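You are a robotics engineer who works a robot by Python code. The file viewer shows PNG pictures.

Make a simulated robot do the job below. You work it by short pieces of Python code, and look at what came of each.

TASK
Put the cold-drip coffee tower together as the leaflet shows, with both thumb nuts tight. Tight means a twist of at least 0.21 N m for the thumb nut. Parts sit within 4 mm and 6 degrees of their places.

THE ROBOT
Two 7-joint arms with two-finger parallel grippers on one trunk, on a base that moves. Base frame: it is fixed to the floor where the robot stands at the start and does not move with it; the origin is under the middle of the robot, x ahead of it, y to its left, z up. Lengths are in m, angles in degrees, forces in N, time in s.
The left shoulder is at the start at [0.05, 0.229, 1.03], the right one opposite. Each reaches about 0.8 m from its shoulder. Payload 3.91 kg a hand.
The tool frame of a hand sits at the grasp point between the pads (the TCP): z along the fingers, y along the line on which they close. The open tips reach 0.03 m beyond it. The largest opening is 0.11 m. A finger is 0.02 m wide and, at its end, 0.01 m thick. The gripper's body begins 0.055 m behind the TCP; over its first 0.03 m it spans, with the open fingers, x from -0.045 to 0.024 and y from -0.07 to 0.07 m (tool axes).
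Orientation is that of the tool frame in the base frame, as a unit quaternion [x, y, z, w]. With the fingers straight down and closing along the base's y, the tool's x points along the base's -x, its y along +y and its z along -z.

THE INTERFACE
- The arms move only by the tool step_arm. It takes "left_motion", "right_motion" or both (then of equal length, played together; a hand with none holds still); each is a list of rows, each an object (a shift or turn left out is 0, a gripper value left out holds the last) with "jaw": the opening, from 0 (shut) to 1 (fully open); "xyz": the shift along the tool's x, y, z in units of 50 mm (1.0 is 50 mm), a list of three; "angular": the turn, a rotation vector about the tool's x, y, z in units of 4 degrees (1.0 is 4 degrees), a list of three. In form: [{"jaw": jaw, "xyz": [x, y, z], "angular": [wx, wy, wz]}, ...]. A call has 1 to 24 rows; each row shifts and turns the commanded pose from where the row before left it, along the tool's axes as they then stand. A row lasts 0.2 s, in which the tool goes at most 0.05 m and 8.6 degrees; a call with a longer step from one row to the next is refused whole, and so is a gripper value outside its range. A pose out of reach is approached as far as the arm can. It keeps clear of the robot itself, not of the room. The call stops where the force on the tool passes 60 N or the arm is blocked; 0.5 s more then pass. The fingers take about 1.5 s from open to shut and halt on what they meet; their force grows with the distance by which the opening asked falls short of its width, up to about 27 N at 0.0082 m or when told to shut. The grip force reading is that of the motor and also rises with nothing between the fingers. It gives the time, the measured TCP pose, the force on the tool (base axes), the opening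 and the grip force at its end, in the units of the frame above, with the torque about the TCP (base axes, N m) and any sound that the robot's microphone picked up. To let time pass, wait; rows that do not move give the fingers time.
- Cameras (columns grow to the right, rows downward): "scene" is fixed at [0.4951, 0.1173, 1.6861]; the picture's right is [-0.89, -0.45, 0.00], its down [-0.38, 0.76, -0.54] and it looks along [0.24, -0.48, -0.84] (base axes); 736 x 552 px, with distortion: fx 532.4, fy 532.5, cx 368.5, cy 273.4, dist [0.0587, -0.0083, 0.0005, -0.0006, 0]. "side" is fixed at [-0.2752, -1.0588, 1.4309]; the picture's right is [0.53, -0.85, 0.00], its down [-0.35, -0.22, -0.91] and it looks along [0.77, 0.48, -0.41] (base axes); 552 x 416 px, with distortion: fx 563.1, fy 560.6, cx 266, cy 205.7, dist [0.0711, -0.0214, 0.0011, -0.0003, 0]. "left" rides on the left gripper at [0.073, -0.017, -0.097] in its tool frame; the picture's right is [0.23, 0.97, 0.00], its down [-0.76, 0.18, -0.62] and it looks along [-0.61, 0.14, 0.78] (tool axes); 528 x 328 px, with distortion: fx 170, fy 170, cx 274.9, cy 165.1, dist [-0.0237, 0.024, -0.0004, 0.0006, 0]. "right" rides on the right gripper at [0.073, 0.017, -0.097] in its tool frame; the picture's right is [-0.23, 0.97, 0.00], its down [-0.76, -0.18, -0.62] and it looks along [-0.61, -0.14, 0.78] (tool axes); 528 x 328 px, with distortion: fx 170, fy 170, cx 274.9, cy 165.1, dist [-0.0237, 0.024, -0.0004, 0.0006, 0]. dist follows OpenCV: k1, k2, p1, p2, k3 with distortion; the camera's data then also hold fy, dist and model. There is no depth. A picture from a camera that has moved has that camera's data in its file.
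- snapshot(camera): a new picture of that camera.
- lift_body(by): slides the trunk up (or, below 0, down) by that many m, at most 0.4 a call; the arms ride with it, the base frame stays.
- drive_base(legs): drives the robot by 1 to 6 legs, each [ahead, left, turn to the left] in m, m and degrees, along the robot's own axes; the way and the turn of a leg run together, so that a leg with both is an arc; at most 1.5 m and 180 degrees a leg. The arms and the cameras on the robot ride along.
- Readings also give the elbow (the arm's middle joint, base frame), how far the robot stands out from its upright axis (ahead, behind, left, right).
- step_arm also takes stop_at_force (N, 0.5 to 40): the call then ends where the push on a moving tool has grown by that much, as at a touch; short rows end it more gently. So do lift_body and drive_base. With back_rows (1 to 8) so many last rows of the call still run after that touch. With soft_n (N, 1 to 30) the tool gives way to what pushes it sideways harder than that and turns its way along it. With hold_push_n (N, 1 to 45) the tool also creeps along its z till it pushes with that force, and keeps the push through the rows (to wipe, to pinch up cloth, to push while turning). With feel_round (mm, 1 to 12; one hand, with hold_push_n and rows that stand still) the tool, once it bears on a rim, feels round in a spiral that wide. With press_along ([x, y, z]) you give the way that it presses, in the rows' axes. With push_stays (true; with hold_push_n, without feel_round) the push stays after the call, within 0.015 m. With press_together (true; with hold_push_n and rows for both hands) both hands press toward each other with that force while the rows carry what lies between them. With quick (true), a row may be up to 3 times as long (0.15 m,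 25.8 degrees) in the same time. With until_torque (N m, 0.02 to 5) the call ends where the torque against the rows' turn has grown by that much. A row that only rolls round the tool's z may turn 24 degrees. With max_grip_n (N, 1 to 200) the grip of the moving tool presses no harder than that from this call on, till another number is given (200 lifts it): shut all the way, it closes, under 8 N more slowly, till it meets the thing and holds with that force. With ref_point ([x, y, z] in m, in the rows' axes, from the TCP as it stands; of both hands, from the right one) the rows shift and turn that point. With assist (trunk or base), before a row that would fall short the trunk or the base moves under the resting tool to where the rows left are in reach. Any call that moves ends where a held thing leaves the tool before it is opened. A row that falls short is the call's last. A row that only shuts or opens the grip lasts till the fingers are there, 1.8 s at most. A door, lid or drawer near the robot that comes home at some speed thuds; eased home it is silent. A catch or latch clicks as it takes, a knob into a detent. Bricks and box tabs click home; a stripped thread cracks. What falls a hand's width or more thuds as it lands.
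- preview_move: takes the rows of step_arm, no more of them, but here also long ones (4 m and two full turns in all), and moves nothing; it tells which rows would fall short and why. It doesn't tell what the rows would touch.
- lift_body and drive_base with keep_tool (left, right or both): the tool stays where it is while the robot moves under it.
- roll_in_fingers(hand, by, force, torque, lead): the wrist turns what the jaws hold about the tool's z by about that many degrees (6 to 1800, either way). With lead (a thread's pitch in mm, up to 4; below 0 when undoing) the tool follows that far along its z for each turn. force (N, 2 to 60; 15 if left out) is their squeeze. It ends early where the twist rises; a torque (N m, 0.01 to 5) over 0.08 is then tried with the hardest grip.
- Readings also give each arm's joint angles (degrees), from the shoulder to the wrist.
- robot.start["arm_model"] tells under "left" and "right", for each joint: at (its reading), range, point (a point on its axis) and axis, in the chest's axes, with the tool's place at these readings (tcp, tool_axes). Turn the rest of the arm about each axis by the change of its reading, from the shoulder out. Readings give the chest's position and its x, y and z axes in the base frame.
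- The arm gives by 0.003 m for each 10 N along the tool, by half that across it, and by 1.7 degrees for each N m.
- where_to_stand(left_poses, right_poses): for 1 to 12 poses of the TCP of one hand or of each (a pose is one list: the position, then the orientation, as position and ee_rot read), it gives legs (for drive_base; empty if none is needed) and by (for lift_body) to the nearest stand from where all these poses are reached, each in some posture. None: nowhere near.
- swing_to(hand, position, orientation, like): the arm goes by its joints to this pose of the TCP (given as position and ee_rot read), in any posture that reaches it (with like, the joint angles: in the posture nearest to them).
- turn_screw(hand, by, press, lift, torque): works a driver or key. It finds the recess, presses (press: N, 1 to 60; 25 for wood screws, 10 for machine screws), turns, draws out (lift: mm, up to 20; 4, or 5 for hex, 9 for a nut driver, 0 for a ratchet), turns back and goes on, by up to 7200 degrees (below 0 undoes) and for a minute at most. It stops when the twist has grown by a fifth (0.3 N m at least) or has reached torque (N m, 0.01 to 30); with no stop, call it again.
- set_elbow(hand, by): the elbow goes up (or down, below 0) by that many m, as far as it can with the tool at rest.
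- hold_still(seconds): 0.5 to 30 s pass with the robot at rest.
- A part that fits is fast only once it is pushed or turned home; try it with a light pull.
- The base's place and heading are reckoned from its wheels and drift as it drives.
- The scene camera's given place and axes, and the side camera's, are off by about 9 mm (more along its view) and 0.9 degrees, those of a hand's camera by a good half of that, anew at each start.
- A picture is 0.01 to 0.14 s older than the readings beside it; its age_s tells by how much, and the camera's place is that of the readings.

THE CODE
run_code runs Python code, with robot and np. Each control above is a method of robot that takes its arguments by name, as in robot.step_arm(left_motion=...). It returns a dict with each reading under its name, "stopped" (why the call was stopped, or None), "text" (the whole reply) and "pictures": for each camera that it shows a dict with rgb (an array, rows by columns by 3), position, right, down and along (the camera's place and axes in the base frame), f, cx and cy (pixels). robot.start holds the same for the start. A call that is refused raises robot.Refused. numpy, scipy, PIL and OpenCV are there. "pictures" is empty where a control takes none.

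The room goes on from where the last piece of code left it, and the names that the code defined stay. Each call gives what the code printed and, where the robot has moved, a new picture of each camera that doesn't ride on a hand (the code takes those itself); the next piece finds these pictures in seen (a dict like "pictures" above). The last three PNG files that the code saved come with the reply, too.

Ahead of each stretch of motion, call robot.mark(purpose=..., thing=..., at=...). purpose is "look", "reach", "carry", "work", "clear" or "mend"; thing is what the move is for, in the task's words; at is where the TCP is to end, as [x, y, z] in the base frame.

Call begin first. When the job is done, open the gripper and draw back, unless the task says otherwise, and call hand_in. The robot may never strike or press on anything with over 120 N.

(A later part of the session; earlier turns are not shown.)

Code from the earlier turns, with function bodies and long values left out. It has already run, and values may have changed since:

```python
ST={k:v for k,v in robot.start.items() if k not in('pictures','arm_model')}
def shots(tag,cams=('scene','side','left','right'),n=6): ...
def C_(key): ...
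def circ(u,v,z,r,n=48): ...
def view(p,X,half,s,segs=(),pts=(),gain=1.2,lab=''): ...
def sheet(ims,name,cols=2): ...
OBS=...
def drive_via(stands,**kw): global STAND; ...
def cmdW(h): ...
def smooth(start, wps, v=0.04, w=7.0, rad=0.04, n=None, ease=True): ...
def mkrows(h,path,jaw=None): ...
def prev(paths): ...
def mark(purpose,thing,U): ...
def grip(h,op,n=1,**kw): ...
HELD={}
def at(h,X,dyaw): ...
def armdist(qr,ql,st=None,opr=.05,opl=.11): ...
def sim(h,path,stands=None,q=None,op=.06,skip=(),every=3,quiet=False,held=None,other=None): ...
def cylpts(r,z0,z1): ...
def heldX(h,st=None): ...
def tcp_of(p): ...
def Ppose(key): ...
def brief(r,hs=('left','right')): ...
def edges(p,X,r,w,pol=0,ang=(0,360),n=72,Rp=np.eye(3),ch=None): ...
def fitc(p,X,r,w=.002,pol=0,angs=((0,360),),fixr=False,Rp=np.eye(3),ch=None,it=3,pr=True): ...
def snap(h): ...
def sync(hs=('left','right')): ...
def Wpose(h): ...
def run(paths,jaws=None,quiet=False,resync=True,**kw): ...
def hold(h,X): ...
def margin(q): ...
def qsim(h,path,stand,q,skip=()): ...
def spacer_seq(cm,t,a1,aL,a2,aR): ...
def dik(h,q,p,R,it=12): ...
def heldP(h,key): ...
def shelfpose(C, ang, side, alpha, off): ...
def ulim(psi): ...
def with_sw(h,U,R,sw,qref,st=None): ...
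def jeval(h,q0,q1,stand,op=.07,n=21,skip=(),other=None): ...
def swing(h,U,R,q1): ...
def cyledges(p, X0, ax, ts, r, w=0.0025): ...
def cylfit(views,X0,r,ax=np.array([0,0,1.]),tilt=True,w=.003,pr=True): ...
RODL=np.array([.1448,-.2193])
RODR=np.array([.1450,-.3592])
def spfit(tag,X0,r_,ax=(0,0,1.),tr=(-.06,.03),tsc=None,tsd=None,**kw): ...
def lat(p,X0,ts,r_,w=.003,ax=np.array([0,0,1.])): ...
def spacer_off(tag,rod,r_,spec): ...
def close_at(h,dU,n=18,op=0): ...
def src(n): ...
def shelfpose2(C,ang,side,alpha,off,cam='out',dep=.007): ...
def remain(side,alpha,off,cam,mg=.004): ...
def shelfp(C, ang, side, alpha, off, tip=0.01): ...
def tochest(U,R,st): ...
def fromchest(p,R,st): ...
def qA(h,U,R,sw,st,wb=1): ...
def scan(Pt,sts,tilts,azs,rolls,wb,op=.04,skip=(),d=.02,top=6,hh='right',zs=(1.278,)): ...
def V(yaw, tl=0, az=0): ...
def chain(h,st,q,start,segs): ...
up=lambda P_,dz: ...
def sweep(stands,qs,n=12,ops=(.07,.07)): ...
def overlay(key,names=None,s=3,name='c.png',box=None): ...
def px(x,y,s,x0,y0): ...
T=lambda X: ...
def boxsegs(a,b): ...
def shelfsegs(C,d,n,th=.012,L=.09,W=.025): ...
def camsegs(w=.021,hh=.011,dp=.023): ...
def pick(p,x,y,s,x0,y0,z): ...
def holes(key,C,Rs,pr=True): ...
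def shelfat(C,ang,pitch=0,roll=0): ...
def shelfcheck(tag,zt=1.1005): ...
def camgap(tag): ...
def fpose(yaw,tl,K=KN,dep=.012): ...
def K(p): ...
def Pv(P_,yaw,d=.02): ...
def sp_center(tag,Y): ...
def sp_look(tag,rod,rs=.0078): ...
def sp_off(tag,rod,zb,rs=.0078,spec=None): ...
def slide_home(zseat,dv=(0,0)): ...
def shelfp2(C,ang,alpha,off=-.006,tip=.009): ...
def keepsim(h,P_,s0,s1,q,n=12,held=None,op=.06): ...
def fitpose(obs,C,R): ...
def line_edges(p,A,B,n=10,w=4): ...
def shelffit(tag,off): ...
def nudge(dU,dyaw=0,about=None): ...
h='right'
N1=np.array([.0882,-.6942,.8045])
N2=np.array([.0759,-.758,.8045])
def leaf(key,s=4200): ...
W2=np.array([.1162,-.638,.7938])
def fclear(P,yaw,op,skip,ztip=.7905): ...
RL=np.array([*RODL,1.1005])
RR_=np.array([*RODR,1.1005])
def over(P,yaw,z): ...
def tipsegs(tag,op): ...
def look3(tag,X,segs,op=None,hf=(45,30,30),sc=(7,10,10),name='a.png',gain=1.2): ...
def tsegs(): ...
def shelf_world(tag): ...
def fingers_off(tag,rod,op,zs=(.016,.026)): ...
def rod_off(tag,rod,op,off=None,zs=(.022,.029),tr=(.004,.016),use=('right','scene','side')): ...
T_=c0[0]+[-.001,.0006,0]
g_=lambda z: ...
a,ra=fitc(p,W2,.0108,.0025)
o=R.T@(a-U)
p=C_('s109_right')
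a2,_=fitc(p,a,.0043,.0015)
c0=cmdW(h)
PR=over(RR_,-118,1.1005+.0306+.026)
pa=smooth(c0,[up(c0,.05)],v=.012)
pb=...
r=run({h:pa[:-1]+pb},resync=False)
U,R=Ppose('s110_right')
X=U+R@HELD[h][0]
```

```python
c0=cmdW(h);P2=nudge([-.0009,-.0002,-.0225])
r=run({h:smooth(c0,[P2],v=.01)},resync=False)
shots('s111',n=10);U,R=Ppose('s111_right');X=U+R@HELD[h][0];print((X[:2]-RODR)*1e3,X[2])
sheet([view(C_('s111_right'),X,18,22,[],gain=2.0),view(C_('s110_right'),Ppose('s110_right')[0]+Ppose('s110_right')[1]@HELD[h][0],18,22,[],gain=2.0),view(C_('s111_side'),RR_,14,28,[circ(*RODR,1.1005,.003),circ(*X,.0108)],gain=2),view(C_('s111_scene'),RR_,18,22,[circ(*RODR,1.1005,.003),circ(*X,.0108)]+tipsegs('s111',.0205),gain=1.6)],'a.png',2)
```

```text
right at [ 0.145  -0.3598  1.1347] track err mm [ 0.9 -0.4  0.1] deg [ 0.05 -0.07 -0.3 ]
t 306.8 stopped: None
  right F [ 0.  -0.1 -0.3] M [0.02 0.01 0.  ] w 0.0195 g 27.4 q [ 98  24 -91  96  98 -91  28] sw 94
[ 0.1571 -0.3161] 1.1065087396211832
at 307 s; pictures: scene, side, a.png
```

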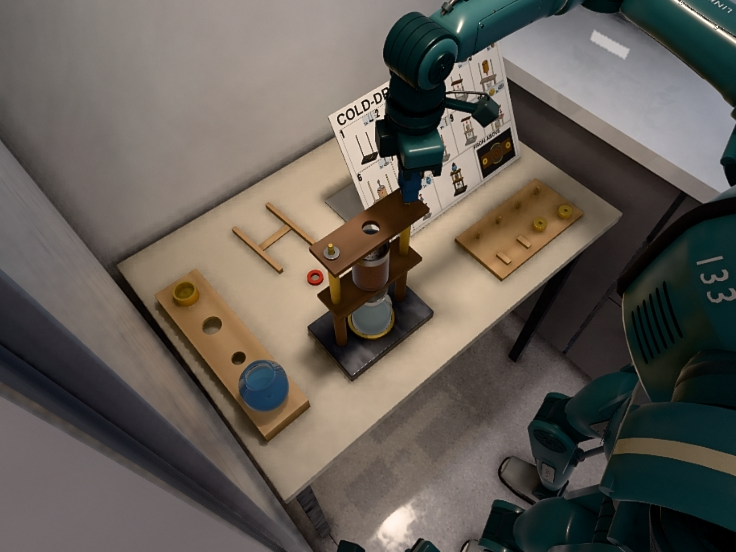

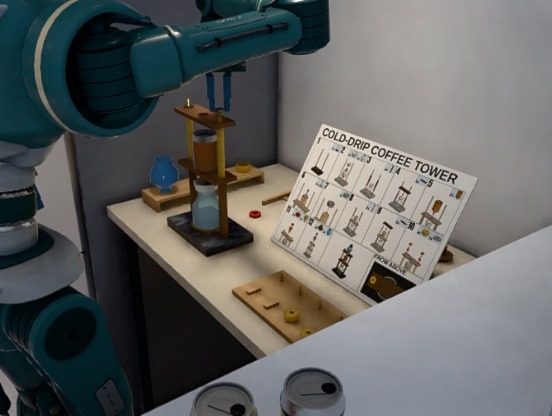

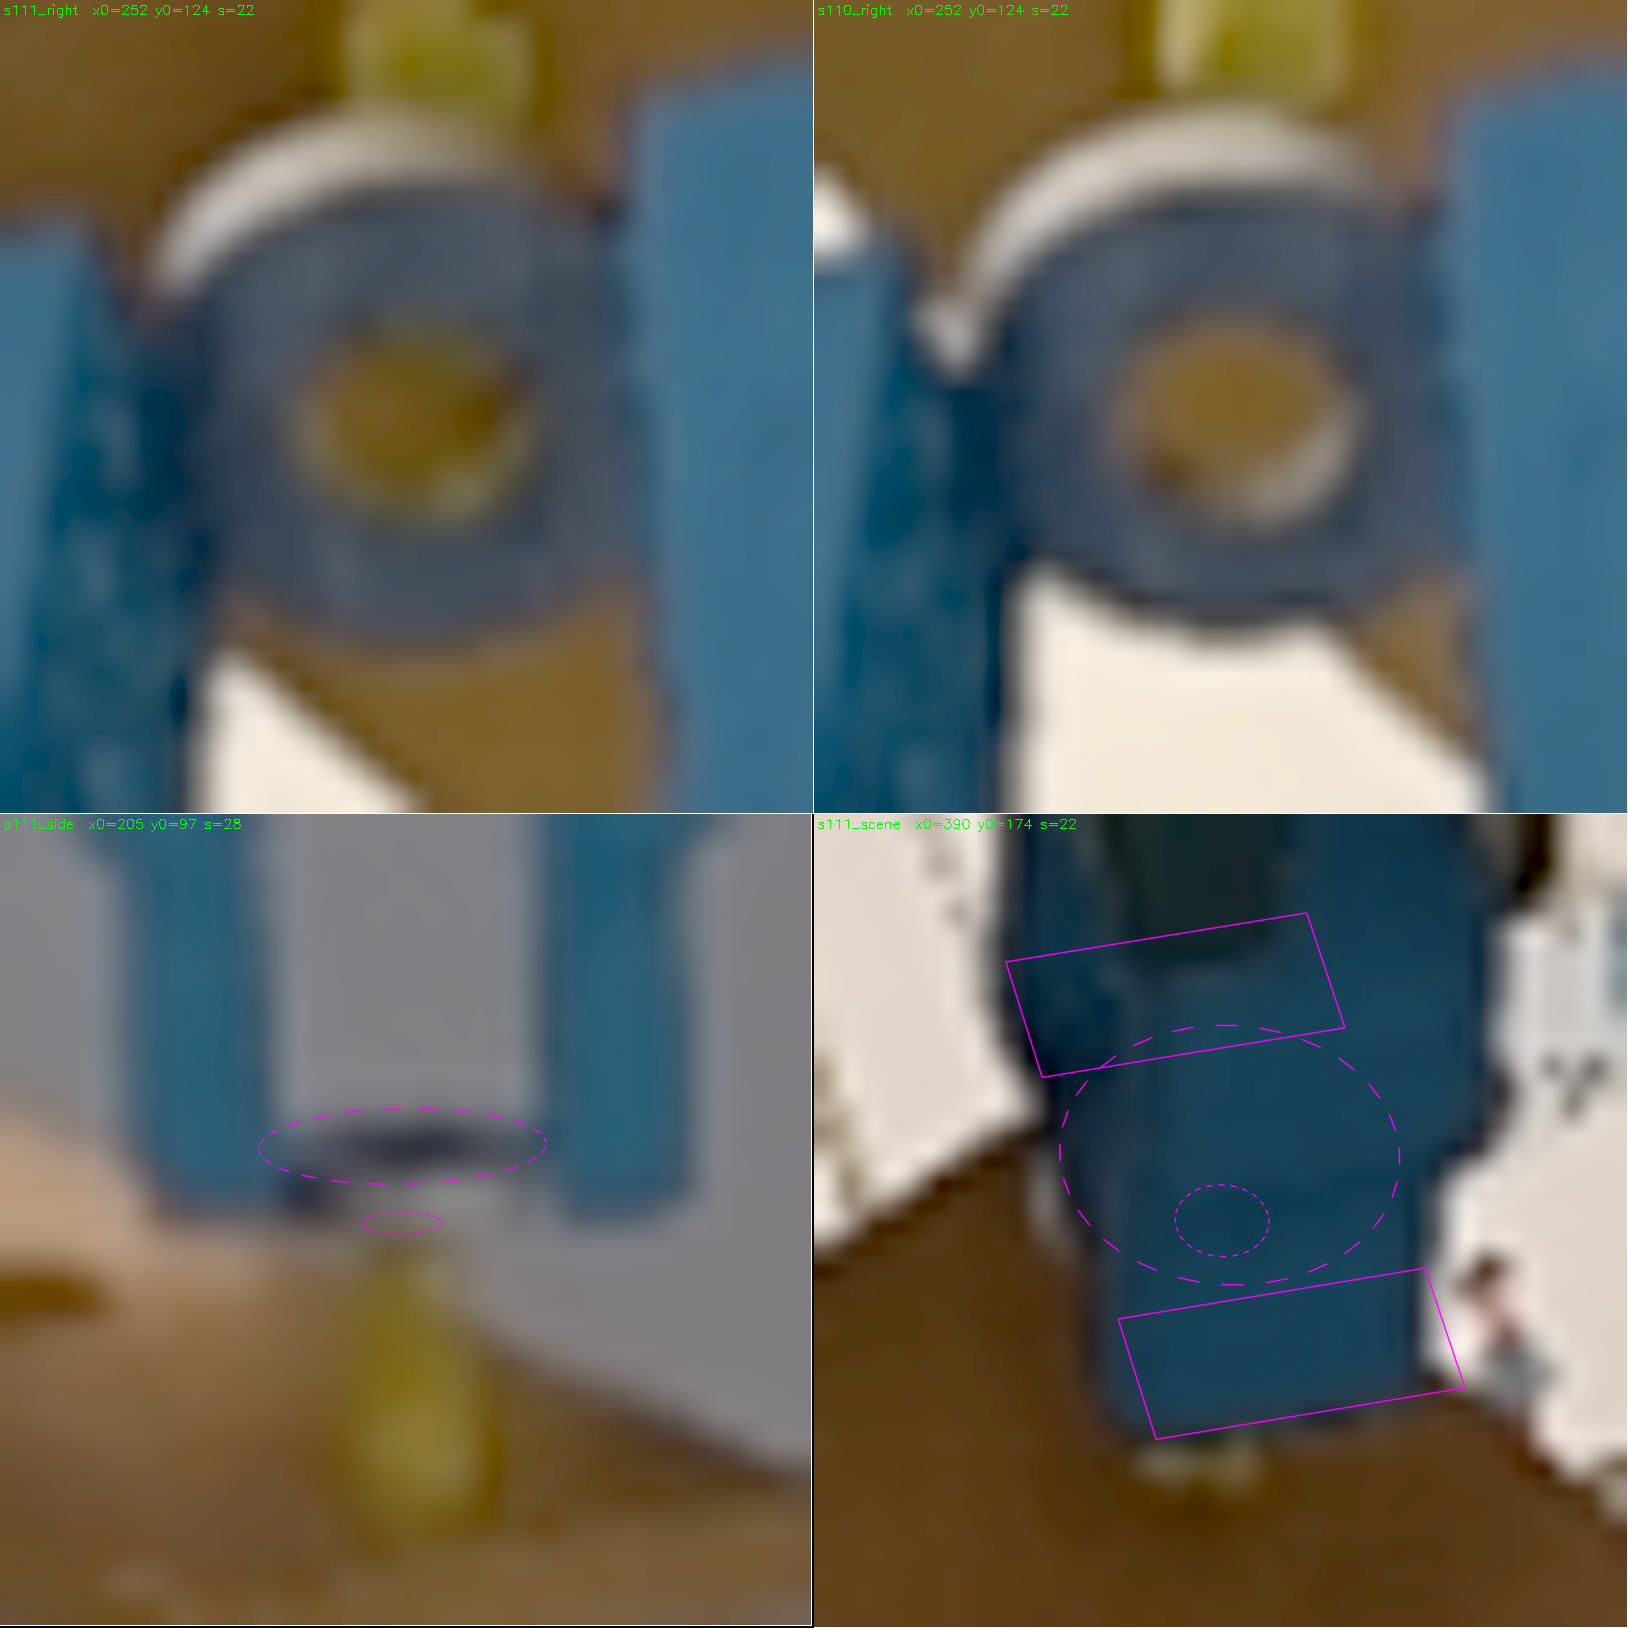

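```python
p_,R_=nudge([-.0008,-.0008,0])
zs=[.0003,.0012,.0025,.004,.006,.009,.013,.017,.020,.022,.0235,.025,.0265]
r=run({h:[(p_-[0,0,z],R_) for z in zs]},stop_at_force=3.5,resync=False)
shots('s112',n=8);U,R=Ppose('s112_right');X=U+R@HELD[h][0];print(X)
look3('s112',RR_-[0,0,.01],tsegs()[:4]+[circ(*X,.0108),circ(*X,.0043)],None,hf=(24,22,20),sc=(13,14,15),gain=1.7)
```

```text
right at [ 0.1442 -0.3607  1.1115] track err mm [ 0.9 -0.5  3.4] deg [ 0.06 -0.18 -0.43]
t 310.0 stopped: stopped in row 13 (right hand): the force on the tool changed by as much as was asked; the commanded pose now lies on the row's line, as far along as the tool got
  right F [-0.8 -0.4  0.3] M [-0.02 -0.03  0.06] w 0.0195 g 27.1 q [ 96  24 -92  96  96 -89  28] sw 94
  > stopped in row 13 (right hand): the force on the tool changed by as much as was asked; the commanded pose now lies on the row's line, as far along as the tool got
[ 0.1444 -0.3604  1.0833]
at 310 s; pictures: scene, side, a.png
```

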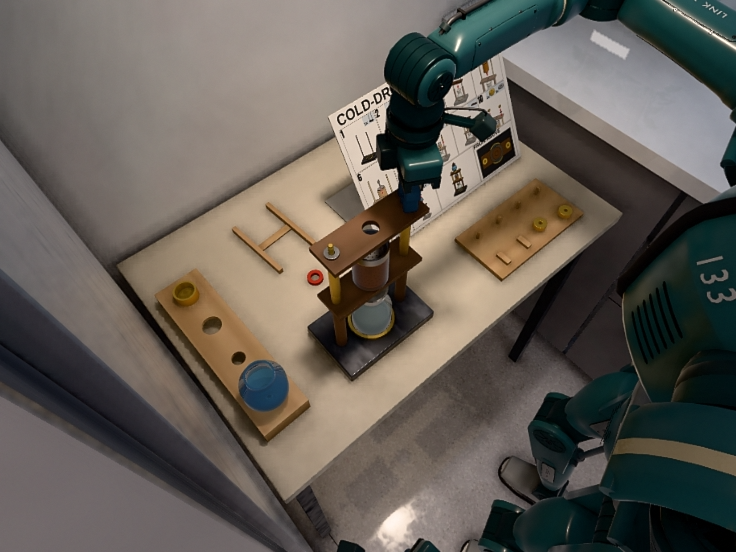

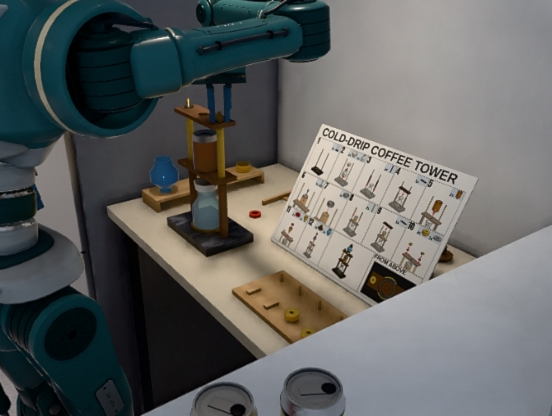

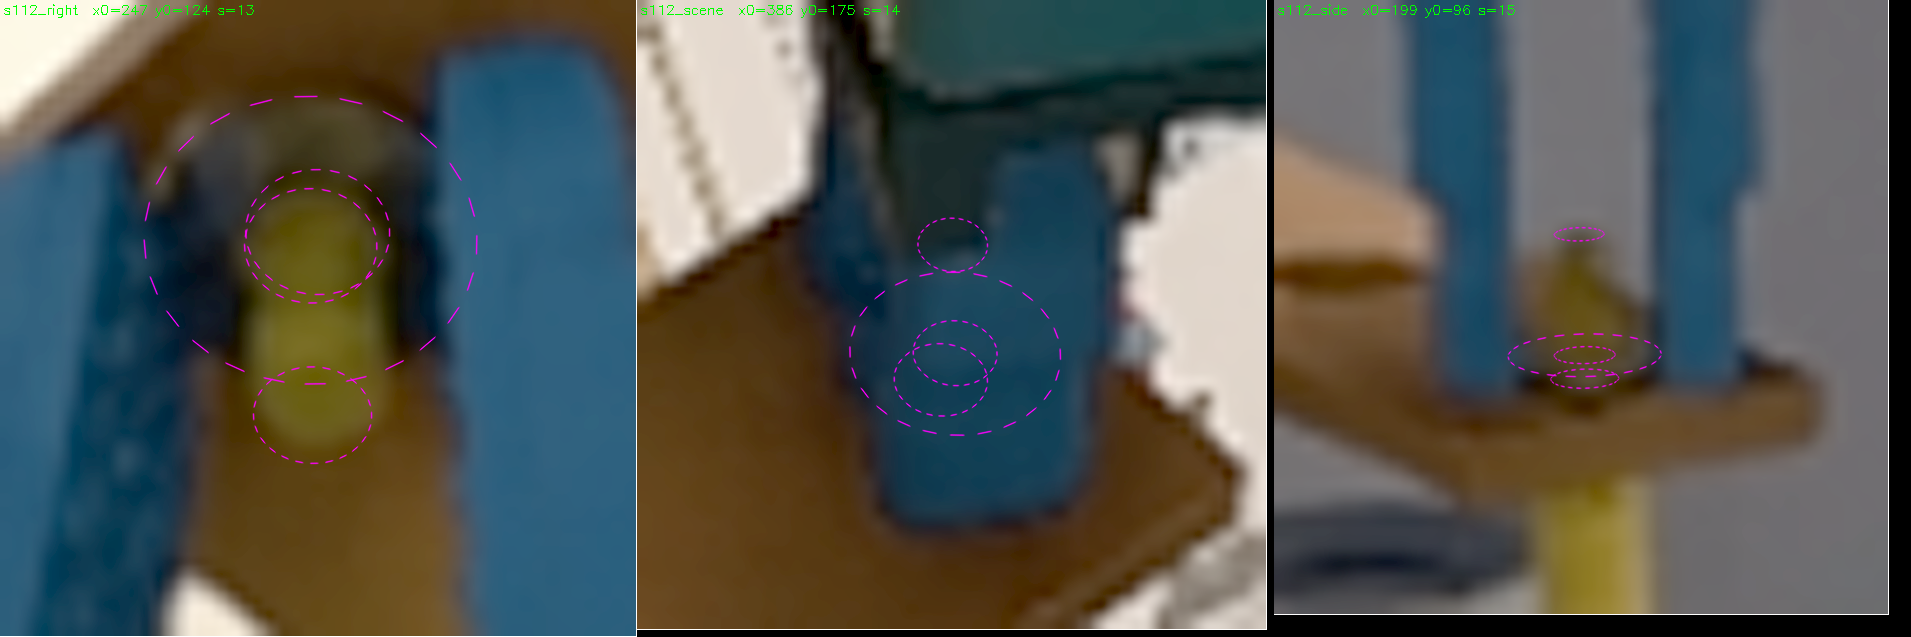

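```python
c0=cmdW(h)
mark('clear','washer',c0[0]+[0,0,.05])
grip(h,.039)
pa=smooth(c0,[up(c0,.062),(np.array([.125,-.48,1.155]),V(-120)),(np.array([.10,-.62,1.07]),V(-122)),over(N1,-122,.94),over(N1,-122,.858)],v=.04,rad=.035)
sim(h,pa,op=.039,every=3)
print([fclear(N1,y,.039,('n1',),.7935) for y in(-122,)],[fclear(N2,y,.039,('n1','n2'),.7935) for y in(-122,)])
mark('reach','thumb nut',[*N1[:2],.8235])
r=run({h:pa},resync=False)
shots('s113')
p=C_('s113_right');a,ra=fitc(p,N1,.0137,.0025,angs=((-20,140),));a2,_=fitc(p,a,.004,.0015);U,R=Ppose('s113_right');print('nut - tip point',((a-(U+R[:,2]*.02))*1e3).round(2),'cmd',cmdW(h)[0])
look3('s113',N1+[0,0,.005],[circ(*N1,.0137),circ(*N1,.004),circ(*N1[:2],.7915,.0137)],.039)
```

```text
t 310.5 stopped: None
  right F [-0.3  0.5  0.6] M [-0.01 -0.02  0.01] w 0.0386 g 0.0 q [ 96  24 -92  96  96 -89  28] sw 94
   2 [ 0.137 -0.407  1.166] [101  33 -89 104 101 -95  28] sw 93 err 0.0 (0.18, 'shU') (0.048, 'rodR')  0.338
   5 [ 0.119 -0.516  1.133] [ 99  54 -90 121  98 -93  26] sw 91 err 0.0 (0.183, 'self') (0.12, 'shU')  0.338
   8 [ 0.101 -0.613  1.072] [ 93  75 -95 131  89 -88  15] sw 92 err 0.0 (0.183, 'self') (0.196, 'shU')  0.338
   11 [ 0.091 -0.675  0.974] [  81   85 -105  129   74  -72    6] sw 101 err 0.0 (0.164, 'appl') (0.135, 'pg2')  0.338
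   14 [ 0.088 -0.694  0.872] [  71   79 -113  118   63  -56    8] sw 113 err 0.0 (0.157, 'counter') (0.037, 'n1')  0.338
   15 [ 0.088 -0.694  0.858] [  69   77 -114  116   62  -54    9] sw 114 err 0.0 (0.152, 'counter') (0.024, 'n1')  0.338
  worst arm (0.144, 'shU') hand (0.016, 'rodR') held (9, '') arms 0.338 err 0.0 end [  69   77 -114  116   62  -54    9] sw 114
[(0.0225, 'bk2')] [(0.0353, 'pg3')]
right at [ 0.0902 -0.694   0.8564] track err mm [ 2.   0.2 -1.6] deg [-0.11  0.14  0.32]
t 314.1 stopped: None
  right F [-1.2  0.3  0.8] M [-0.04  0.01  0.01] w 0.0386 g 0.1 q [  66   76 -112  114   61  -53    9] sw 114
   fit s113 right [ 0.0881 -0.6964  0.8045] r 0.014 mad mm 0.4 32
   fit s113 right [ 0.0885 -0.6951  0.8045] r 0.0044 mad mm 0.15 72
nut - tip point [ -2.06  -2.32 -31.87] cmd [ 0.0882 -0.6942  0.858 ]
at 314 s; pictures: scene, side, a.png
```

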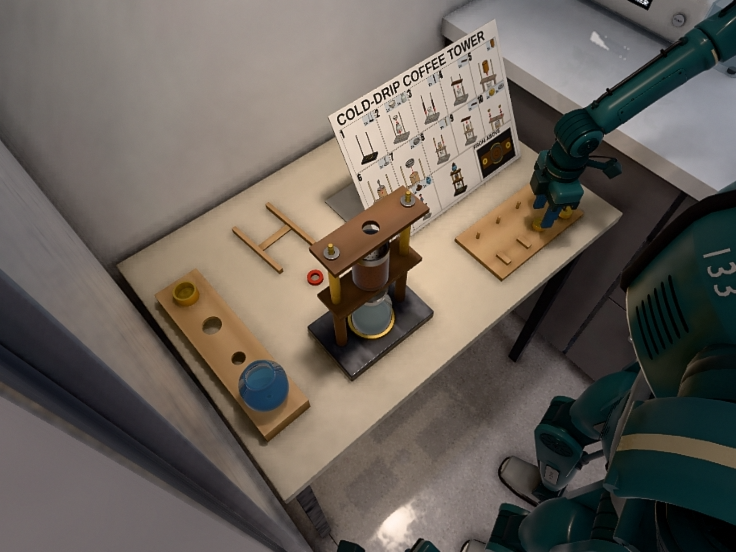

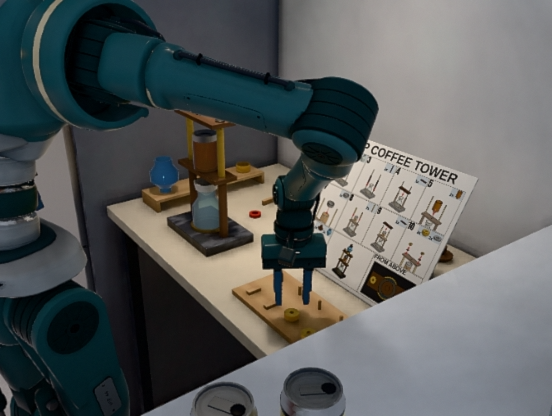

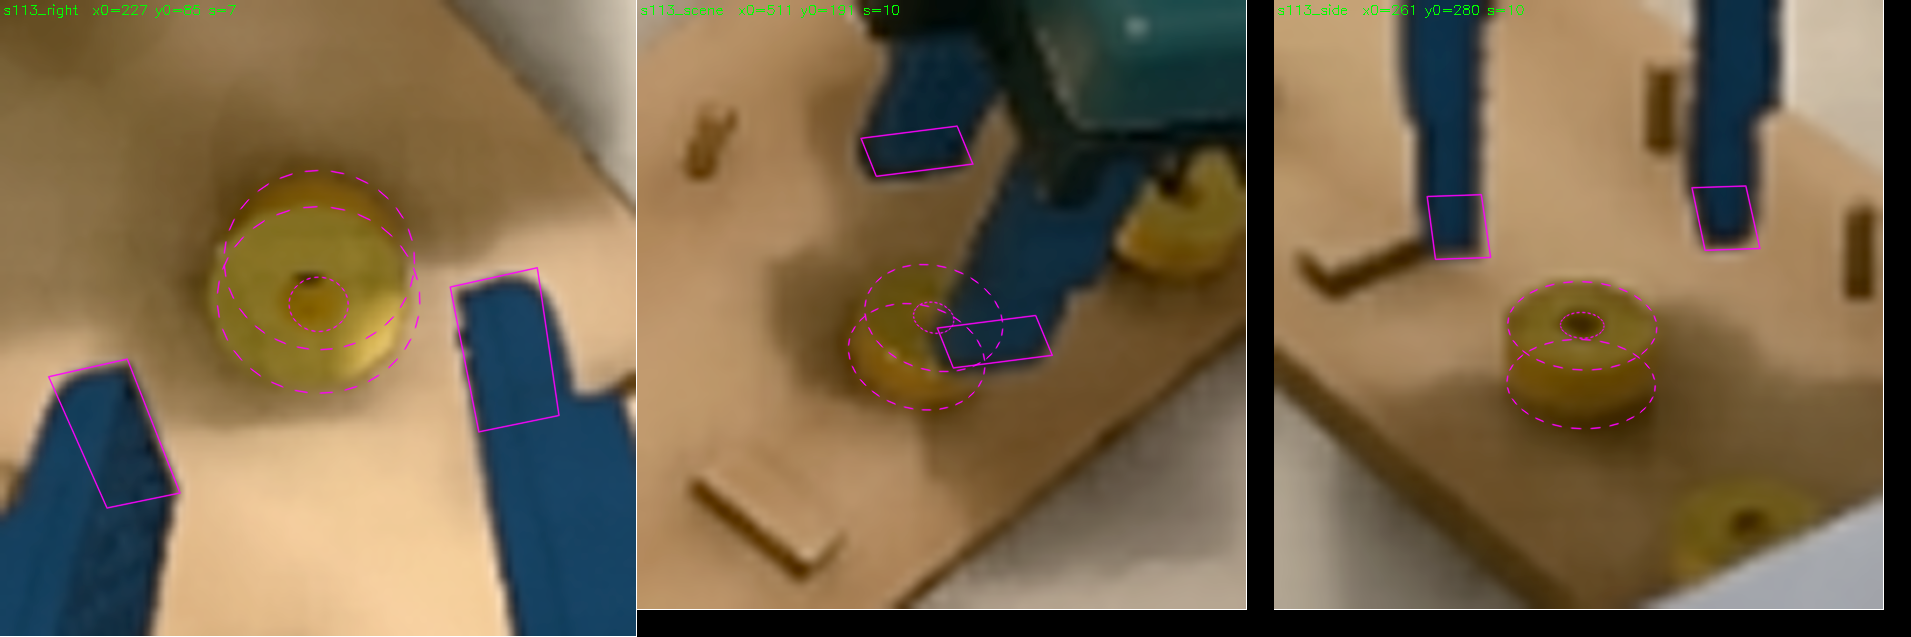

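```python
c0=cmdW(h);T_=np.array([c0[0][0]-.0012,c0[0][1]-.0005,.8238])
r=run({h:smooth(c0,[(T_,c0[1])],v=.012)},resync=False)
shots('s114')
def nutfit(tag,N,az):
    p=C_(tag+'_right');a,ra=fitc(p,N,.0137,.002,angs=((az+70,az+290),),ch=(0,1,-1));a2,_=fitc(p,a,.0044,.0015);U,R=Ppose(tag+'_right');print('outer in tool',(R.T@(a-U)*1e3).round(2),'hole',(R.T@(a2-U)*1e3).round(2));return a,a2
a,a2=nutfit('s114',N1,-122)
look3('s114',N1,[circ(*a,.0137),circ(*a2,.0044),circ(*a[:2],.7925,.0137)],.039,hf=(32,25,25),sc=(10,12,12))
```

```text
right at [ 0.0893 -0.6953  0.8234] track err mm [ 2.3 -0.6 -0.4] deg [0.06 0.1  0.26]
t 315.4 stopped: None
  right F [ 0.6  0.  -0.4] M [-0.01  0.01  0.02] w 0.0386 g 0.0 q [  61   72 -112  109   59  -48   10] sw 118
   fit s114 right [ 0.0889 -0.6963  0.8045] r 0.0135 mad mm 0.24 44
   fit s114 right [ 0.0889 -0.6956  0.8045] r 0.0039 mad mm 0.1 72
outer in tool [ 1.01 -0.21 18.87] hole [ 0.49  0.14 18.87]
at 315 s; pictures: scene, side, a.png
```

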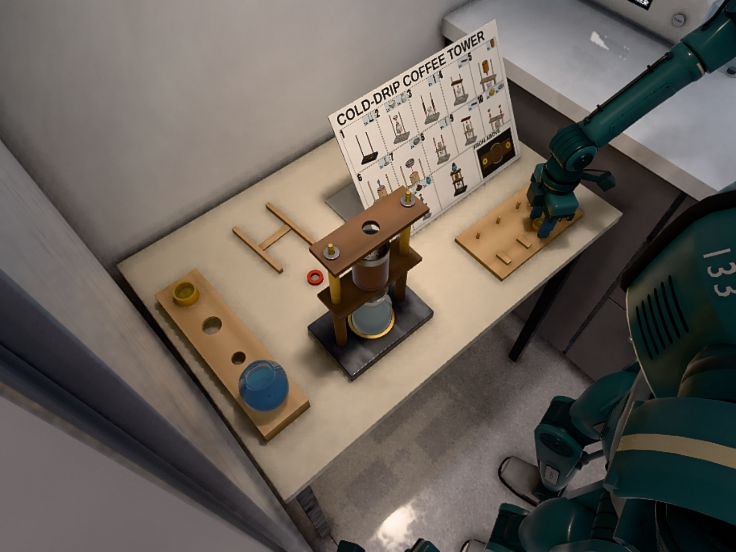

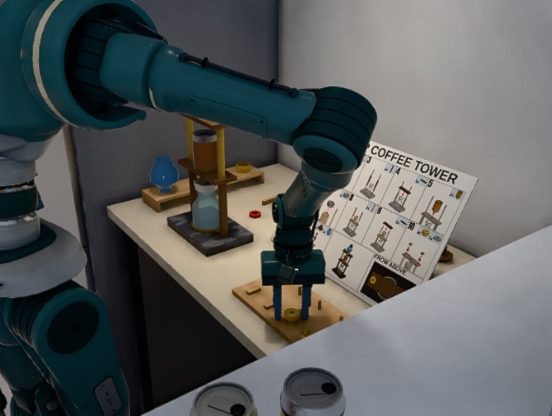

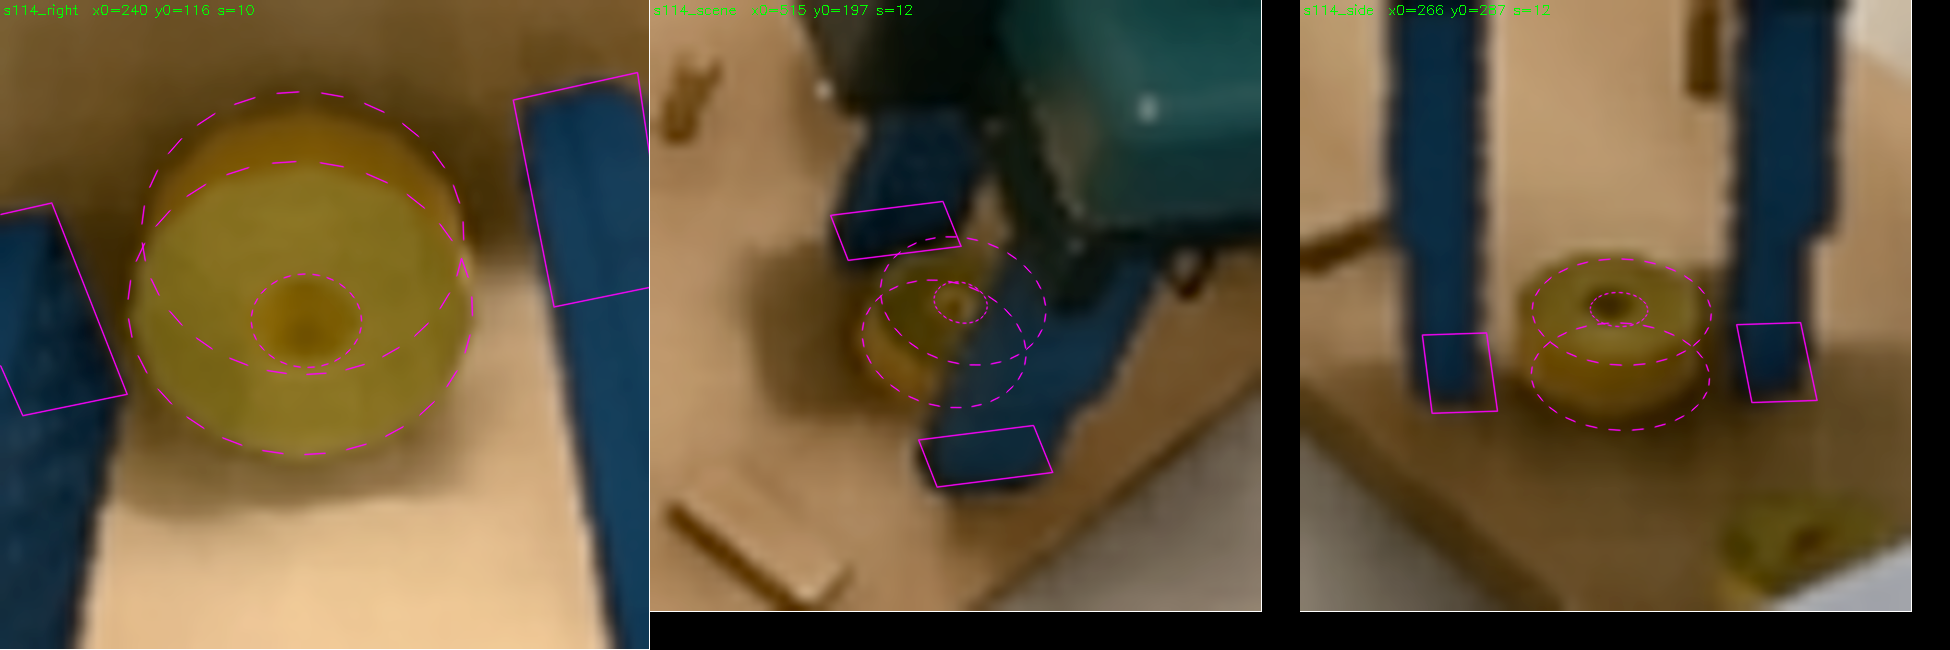

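```python
r=close_at(h,np.zeros(3),n=200)
shots('s115',('right','side'),n=6);a,a2=nutfit('s115',N1,-122)
assert .022<ST['right_gripper_width']<.03
HELD[h]=(np.array([0,0,.0195]),Wpose(h)[1]);del OBS['n1']
c0=cmdW(h);PL=over(RL+[-.0008,-.0002,0],-105,1.1005+.0315+.026)
pa=smooth(c0,[up(c0,.05)],v=.012)
pb=smooth(pa[-1],[over(N1,-122,.97),(np.array([.11,-.56,1.14]),V(-116)),(np.array([.135,-.38,1.18]),V(-110)),up(PL,.012),PL],v=.037,rad=.04)
sim(h,pb,op=.027,every=4)
mark('carry','thumb nut',PL[0]-[0,0,.028])
r=run({h:pa[:-1]+pb},resync=False)
shots('s116',n=10)
U,R=Ppose('s116_right');X=U+R@HELD[h][0]
e=rod_off('s116',RODL,.027,tr=(.006,.016))
look3('s116',RL+[0,0,.018],tsegs()+[circ(*X,.0136),circ(*X,.004),circ(*(X+R[:,2]*.0115),.0136)],ST['right_gripper_width'],hf=(30,25,25),sc=(10,12,12),gain=1.5)
```

```text
t 316.2 stopped: None
  right F [0.2 0.2 0.6] M [-0.    0.03  0.01] w 0.0269 g 27.0 q [  61   72 -112  109   59  -48   10] sw 118
   fit s115 right [ 0.0892 -0.6955  0.8045] r 0.0133 mad mm 0.2 44
   fit s115 right [ 0.0893 -0.696   0.8045] r 0.0037 mad mm 0.21 72
outer in tool [ 0.3   0.01 18.98] hole [ 0.68 -0.4  18.98]
   3 [ 0.091 -0.674  0.995] [  80   85 -101  130   75  -74    5] sw 99 err 0.0 (0.163, 'appl') (0.157, 'pg2')  0.338
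   7 [ 0.106 -0.586  1.107] [ 93  69 -90 129  92 -91  15] sw 90 err 0.0 (0.179, 'self') (0.185, 'shU')  0.338
   11 [ 0.124 -0.461  1.162] [ 98  43 -86 114  99 -96  22] sw 90 err 0.0 (0.189, 'shU') (0.085, 'shU')  0.338
   15 [ 0.138 -0.321  1.176] [ 99  17 -87  88  99 -96  18] sw 92 err 0.0 (0.17, 'self') (0.051, 'rodR')  0.338
   19 [ 0.144 -0.22   1.158] [ 97  -3 -89  63  96 -94   9] sw 93 err 0.0 (0.127, 'self') (0.03, 'rodL')  0.307
  worst arm (0.127, 'self') hand (0.03, 'rodL') held (9, '') arms 0.307 err 0.0 end [ 97  -3 -89  63  96 -94   9] sw 93
right at [ 0.1429 -0.2174  1.1577] track err mm [-1.1  2.1 -0.3] deg [-0.11  0.04  0.01]
t 322.1 stopped: None
  right F [ 0.4 -0.  -0.6] M [ 0.01  0.01 -0.04] w 0.0269 g 27.3 q [ 99  -4 -90  62  98 -94   9] sw 95
    right n [ 0.86 -0.52] rod -2.32 r 4.12 rel 2.32
    scene finger 1 -0.63 r 10.63 / 11.04 sd 0.02
    scene n [-0.54 -0.84] rod -1.01 r 4.12 rel 0.38
    side finger 1 2.45 r 7.47 / 6.98 sd 0.03
    side finger -1 3.99 r 6.82 / 6.98 sd 0.02
    side n [ 0.89 -0.45] rod -0.38 r 4.4 rel 3.59
s116 real-read [ 1.99 -1.7 ] held-rod mm [0.09 0.18] z 1.1382 res [ 0.26 -0.02 -0.52]
at 322 s; pictures: scene, side, a.png
```

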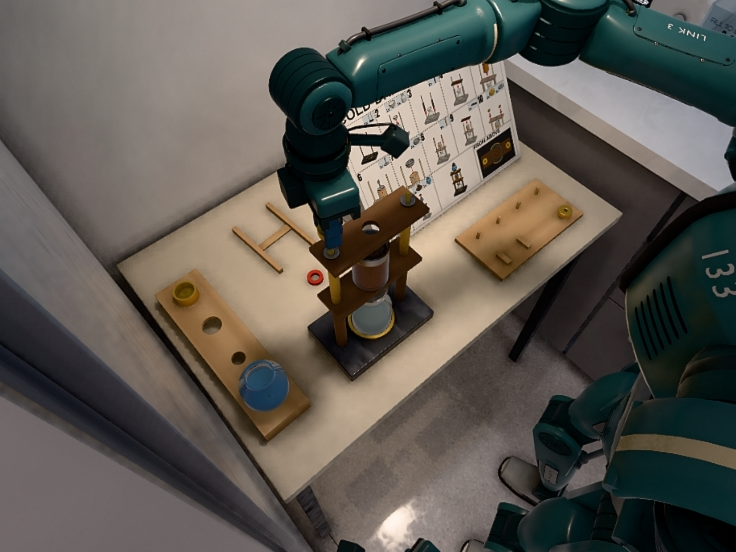

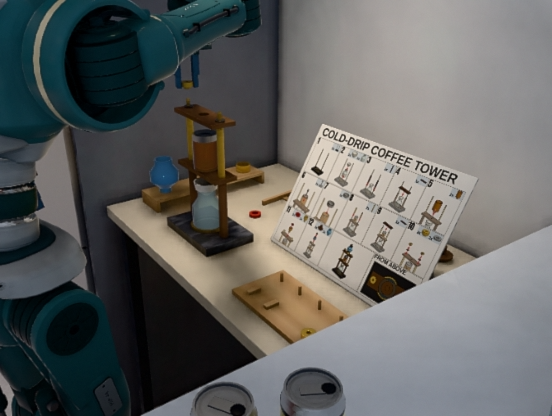

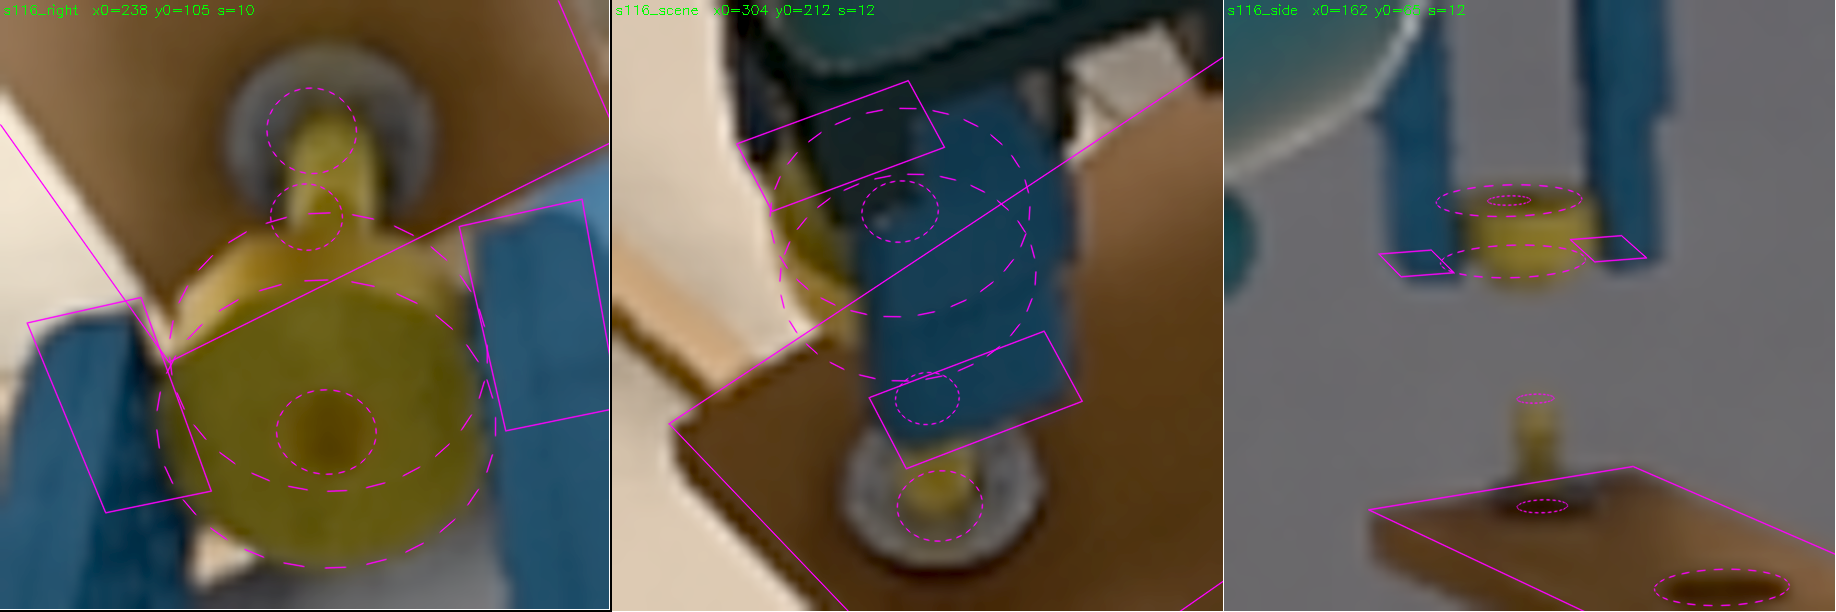

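```python
c0=cmdW(h);P2=nudge([-.0004,-.0013,-.021])
r=run({h:smooth(c0,[P2],v=.01)},resync=False)
shots('s117',n=10);U,R=Ppose('s117_right');X=U+R@HELD[h][0];print((X[:2]-RODL)*1e3,X[2])
def wash_c(key,rod,az,span=75): return fitc(C_(key),[*rod,1.0815],.0108,.003,angs=((az-span,az+span),),fixr=True)[0]
for k in('s116_right','s117_right'): print(k,((wash_c(k,RODL,-105)[:2]-RODL)*1e3).round(2))
print(((fitc(C_('s113_scene'),[*RODL,1.0815],.0108,.002,angs=((20,260),))[0][:2]-RODL)*1e3).round(2),((fitc(C_('s113_scene'),[*RODR,1.0815],.0108,.002,angs=((20,260),))[0][:2]-RODR)*1e3).round(2))
e=rod_off('s117',RODL,.027,tr=(.005,.012),use=('scene','side'))
look3('s117',RL+[0,0,.0],tsegs()[:1]+[circ(*RODL,1.0815,.0108),circ(*X,.0134),circ(*X,.004),circ(*(X+R[:,2]*.0115),.0134)],ST['right_gripper_width'],hf=(30,25,20),sc=(10,12,15),gain=1.5)
```

```text
right at [ 0.1429 -0.2193  1.1383] track err mm [-0.7  1.5  1.3] deg [-0.19  0.12 -0.13]
t 323.2 stopped: None
  right F [-0.7  0.2 -0.1] M [-0.03  0.01  0.01] w 0.0269 g 27.5 q [ 97  -3 -91  64  97 -92  10] sw 95
[-1.964  -0.0302] 1.1188031334325388
   fit s116 right [ 0.1434 -0.2176  1.0815] r 0.0108 mad mm 0.05 30
s116_right [-1.39  1.65]
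   fit s117 right [ 0.1444 -0.218   1.0815] r 0.0108 mad mm 0.07 30
s117_right [-0.39  1.3 ]
   fit s113 scene [ 0.1454 -0.2204  1.0815] r 0.0107 mad mm 0.07 48
   fit s113 scene [ 0.1459 -0.3603  1.0815] r 0.0105 mad mm 0.11 48
[ 0.63 -1.08] [ 0.95 -1.12]
    scene finger 1 0.07 r 10.46 / 11.03 sd 0.09
    scene n [-0.54 -0.84] rod -0.88 r 3.61 rel 0.95
    side finger 1 0.6 r 6.92 / 6.96 sd 0.02
    side finger -1 2.68 r 6.56 / 6.96 sd 0.02
    side n [ 0.89 -0.45] rod -0.36 r 4.24 rel 2.0
s117 real-read [ 1.26 -1.93] held-rod mm [-0.7  -1.96] z 1.1188 res [-0.  0.]
at 323 s; pictures: scene, side, a.png
```

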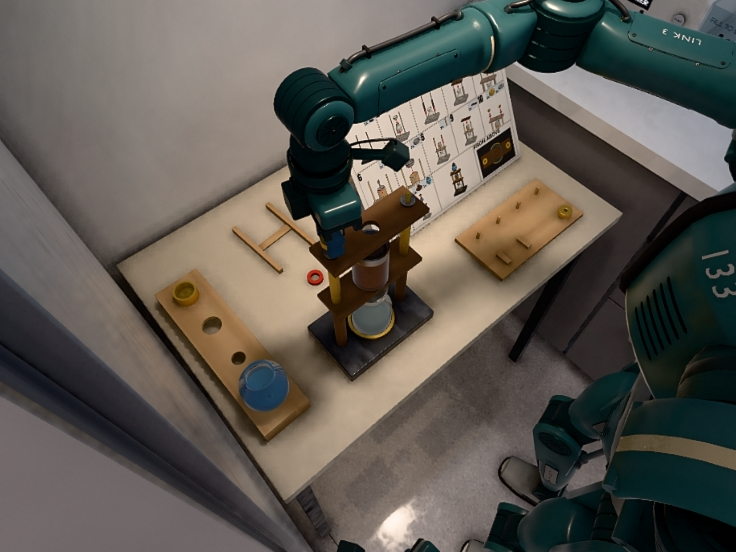

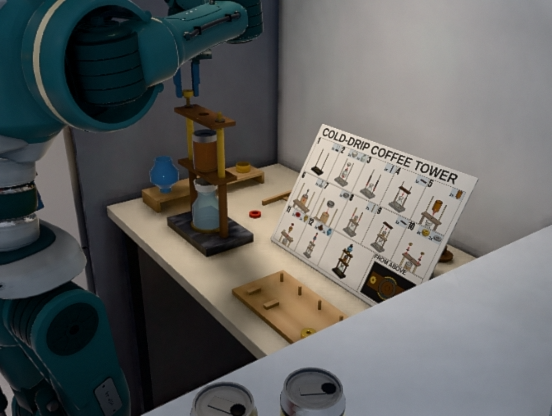

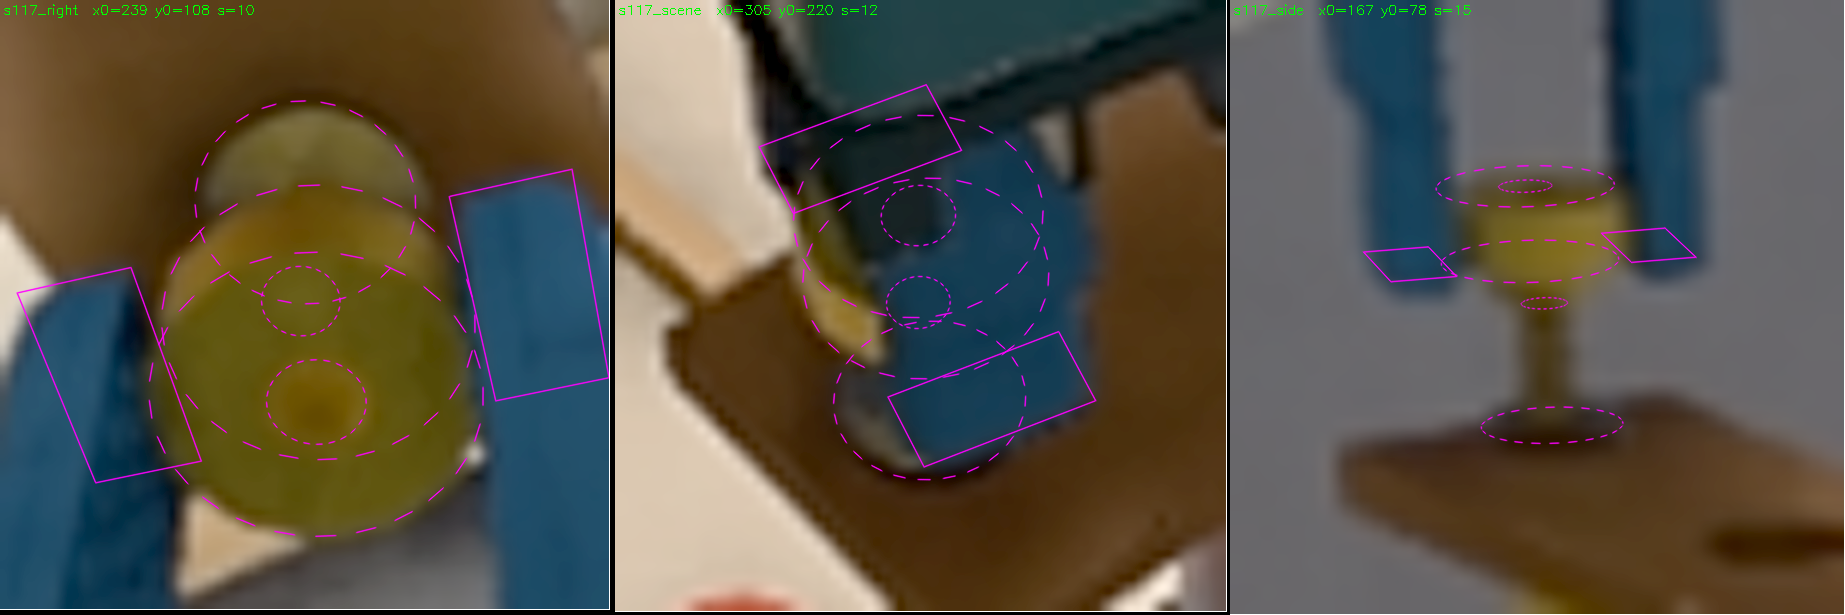

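```python
p_,R_=nudge([.0006,.0004,0])
zs=[.001,.0025,.004,.0055,.007,.0085,.010,.012,.014,.016,.018,.02]
r=run({h:[(p_-[0,0,z],R_) for z in zs]},stop_at_force=4,resync=False)
shots('s118',n=10);U,R=Ppose('s118_right');X=U+R@HELD[h][0];print((X[:2]-RODL)*1e3,X[2])
print(((wash_c('s118_right',RODL,-105,55)[:2]-RODL)*1e3).round(2))
e=rod_off('s118',RODL,.027,tr=(.005,.011),use=('scene','side'))
look3('s118',RL+[0,0,.0],tsegs()[:1]+[circ(*RODL,1.0815,.0108),circ(*X,.0134),circ(*X,.004),circ(*(X+R[:,2]*.0115),.0134)],ST['right_gripper_width'],hf=(30,25,20),sc=(10,12,15),gain=1.5)
```

```text
right at [ 0.1426 -0.2193  1.1228] track err mm [-1.6  1.1  5.8] deg [-0.17  0.17  0.01]
t 325.9 stopped: stopped in row 11 (right hand): the force on the tool changed by as much as was asked; the commanded pose now lies on the row's line, as far along as the tool got
  right F [-0.5  0.2  0.8] M [ 0.06  0.01 -0.01] w 0.0269 g 27.1 q [ 95  -3 -92  64  96 -91  10] sw 94
  > stopped in row 11 (right hand): the force on the tool changed by as much as was asked; the commanded pose now lies on the row's line, as far along as the tool got
[-2.2735 -0.0247] 1.103303000917022
   fit s118 right [ 0.1431 -0.2188  1.0815] r 0.0108 mad mm 0.09 22
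[-1.66  0.54]
    scene finger 1 -1.5 r 10.41 / 11.03 sd 0.13
    scene n [-0.53 -0.85] rod -1.92 r 4.55 rel 0.41
    side finger 1 1.52 r 7.01 / 6.98 sd 0.04
    side finger -1 3.4 r 6.33 / 6.98 sd 0.0
    side n [ 0.89 -0.45] rod 0.19 r 5.58 rel 2.26
s118 real-read [ 1.73 -1.58] held-rod mm [-0.54 -1.61] z 1.1033 res [ 0. -0.]
at 326 s; pictures: scene, side, a.png
```

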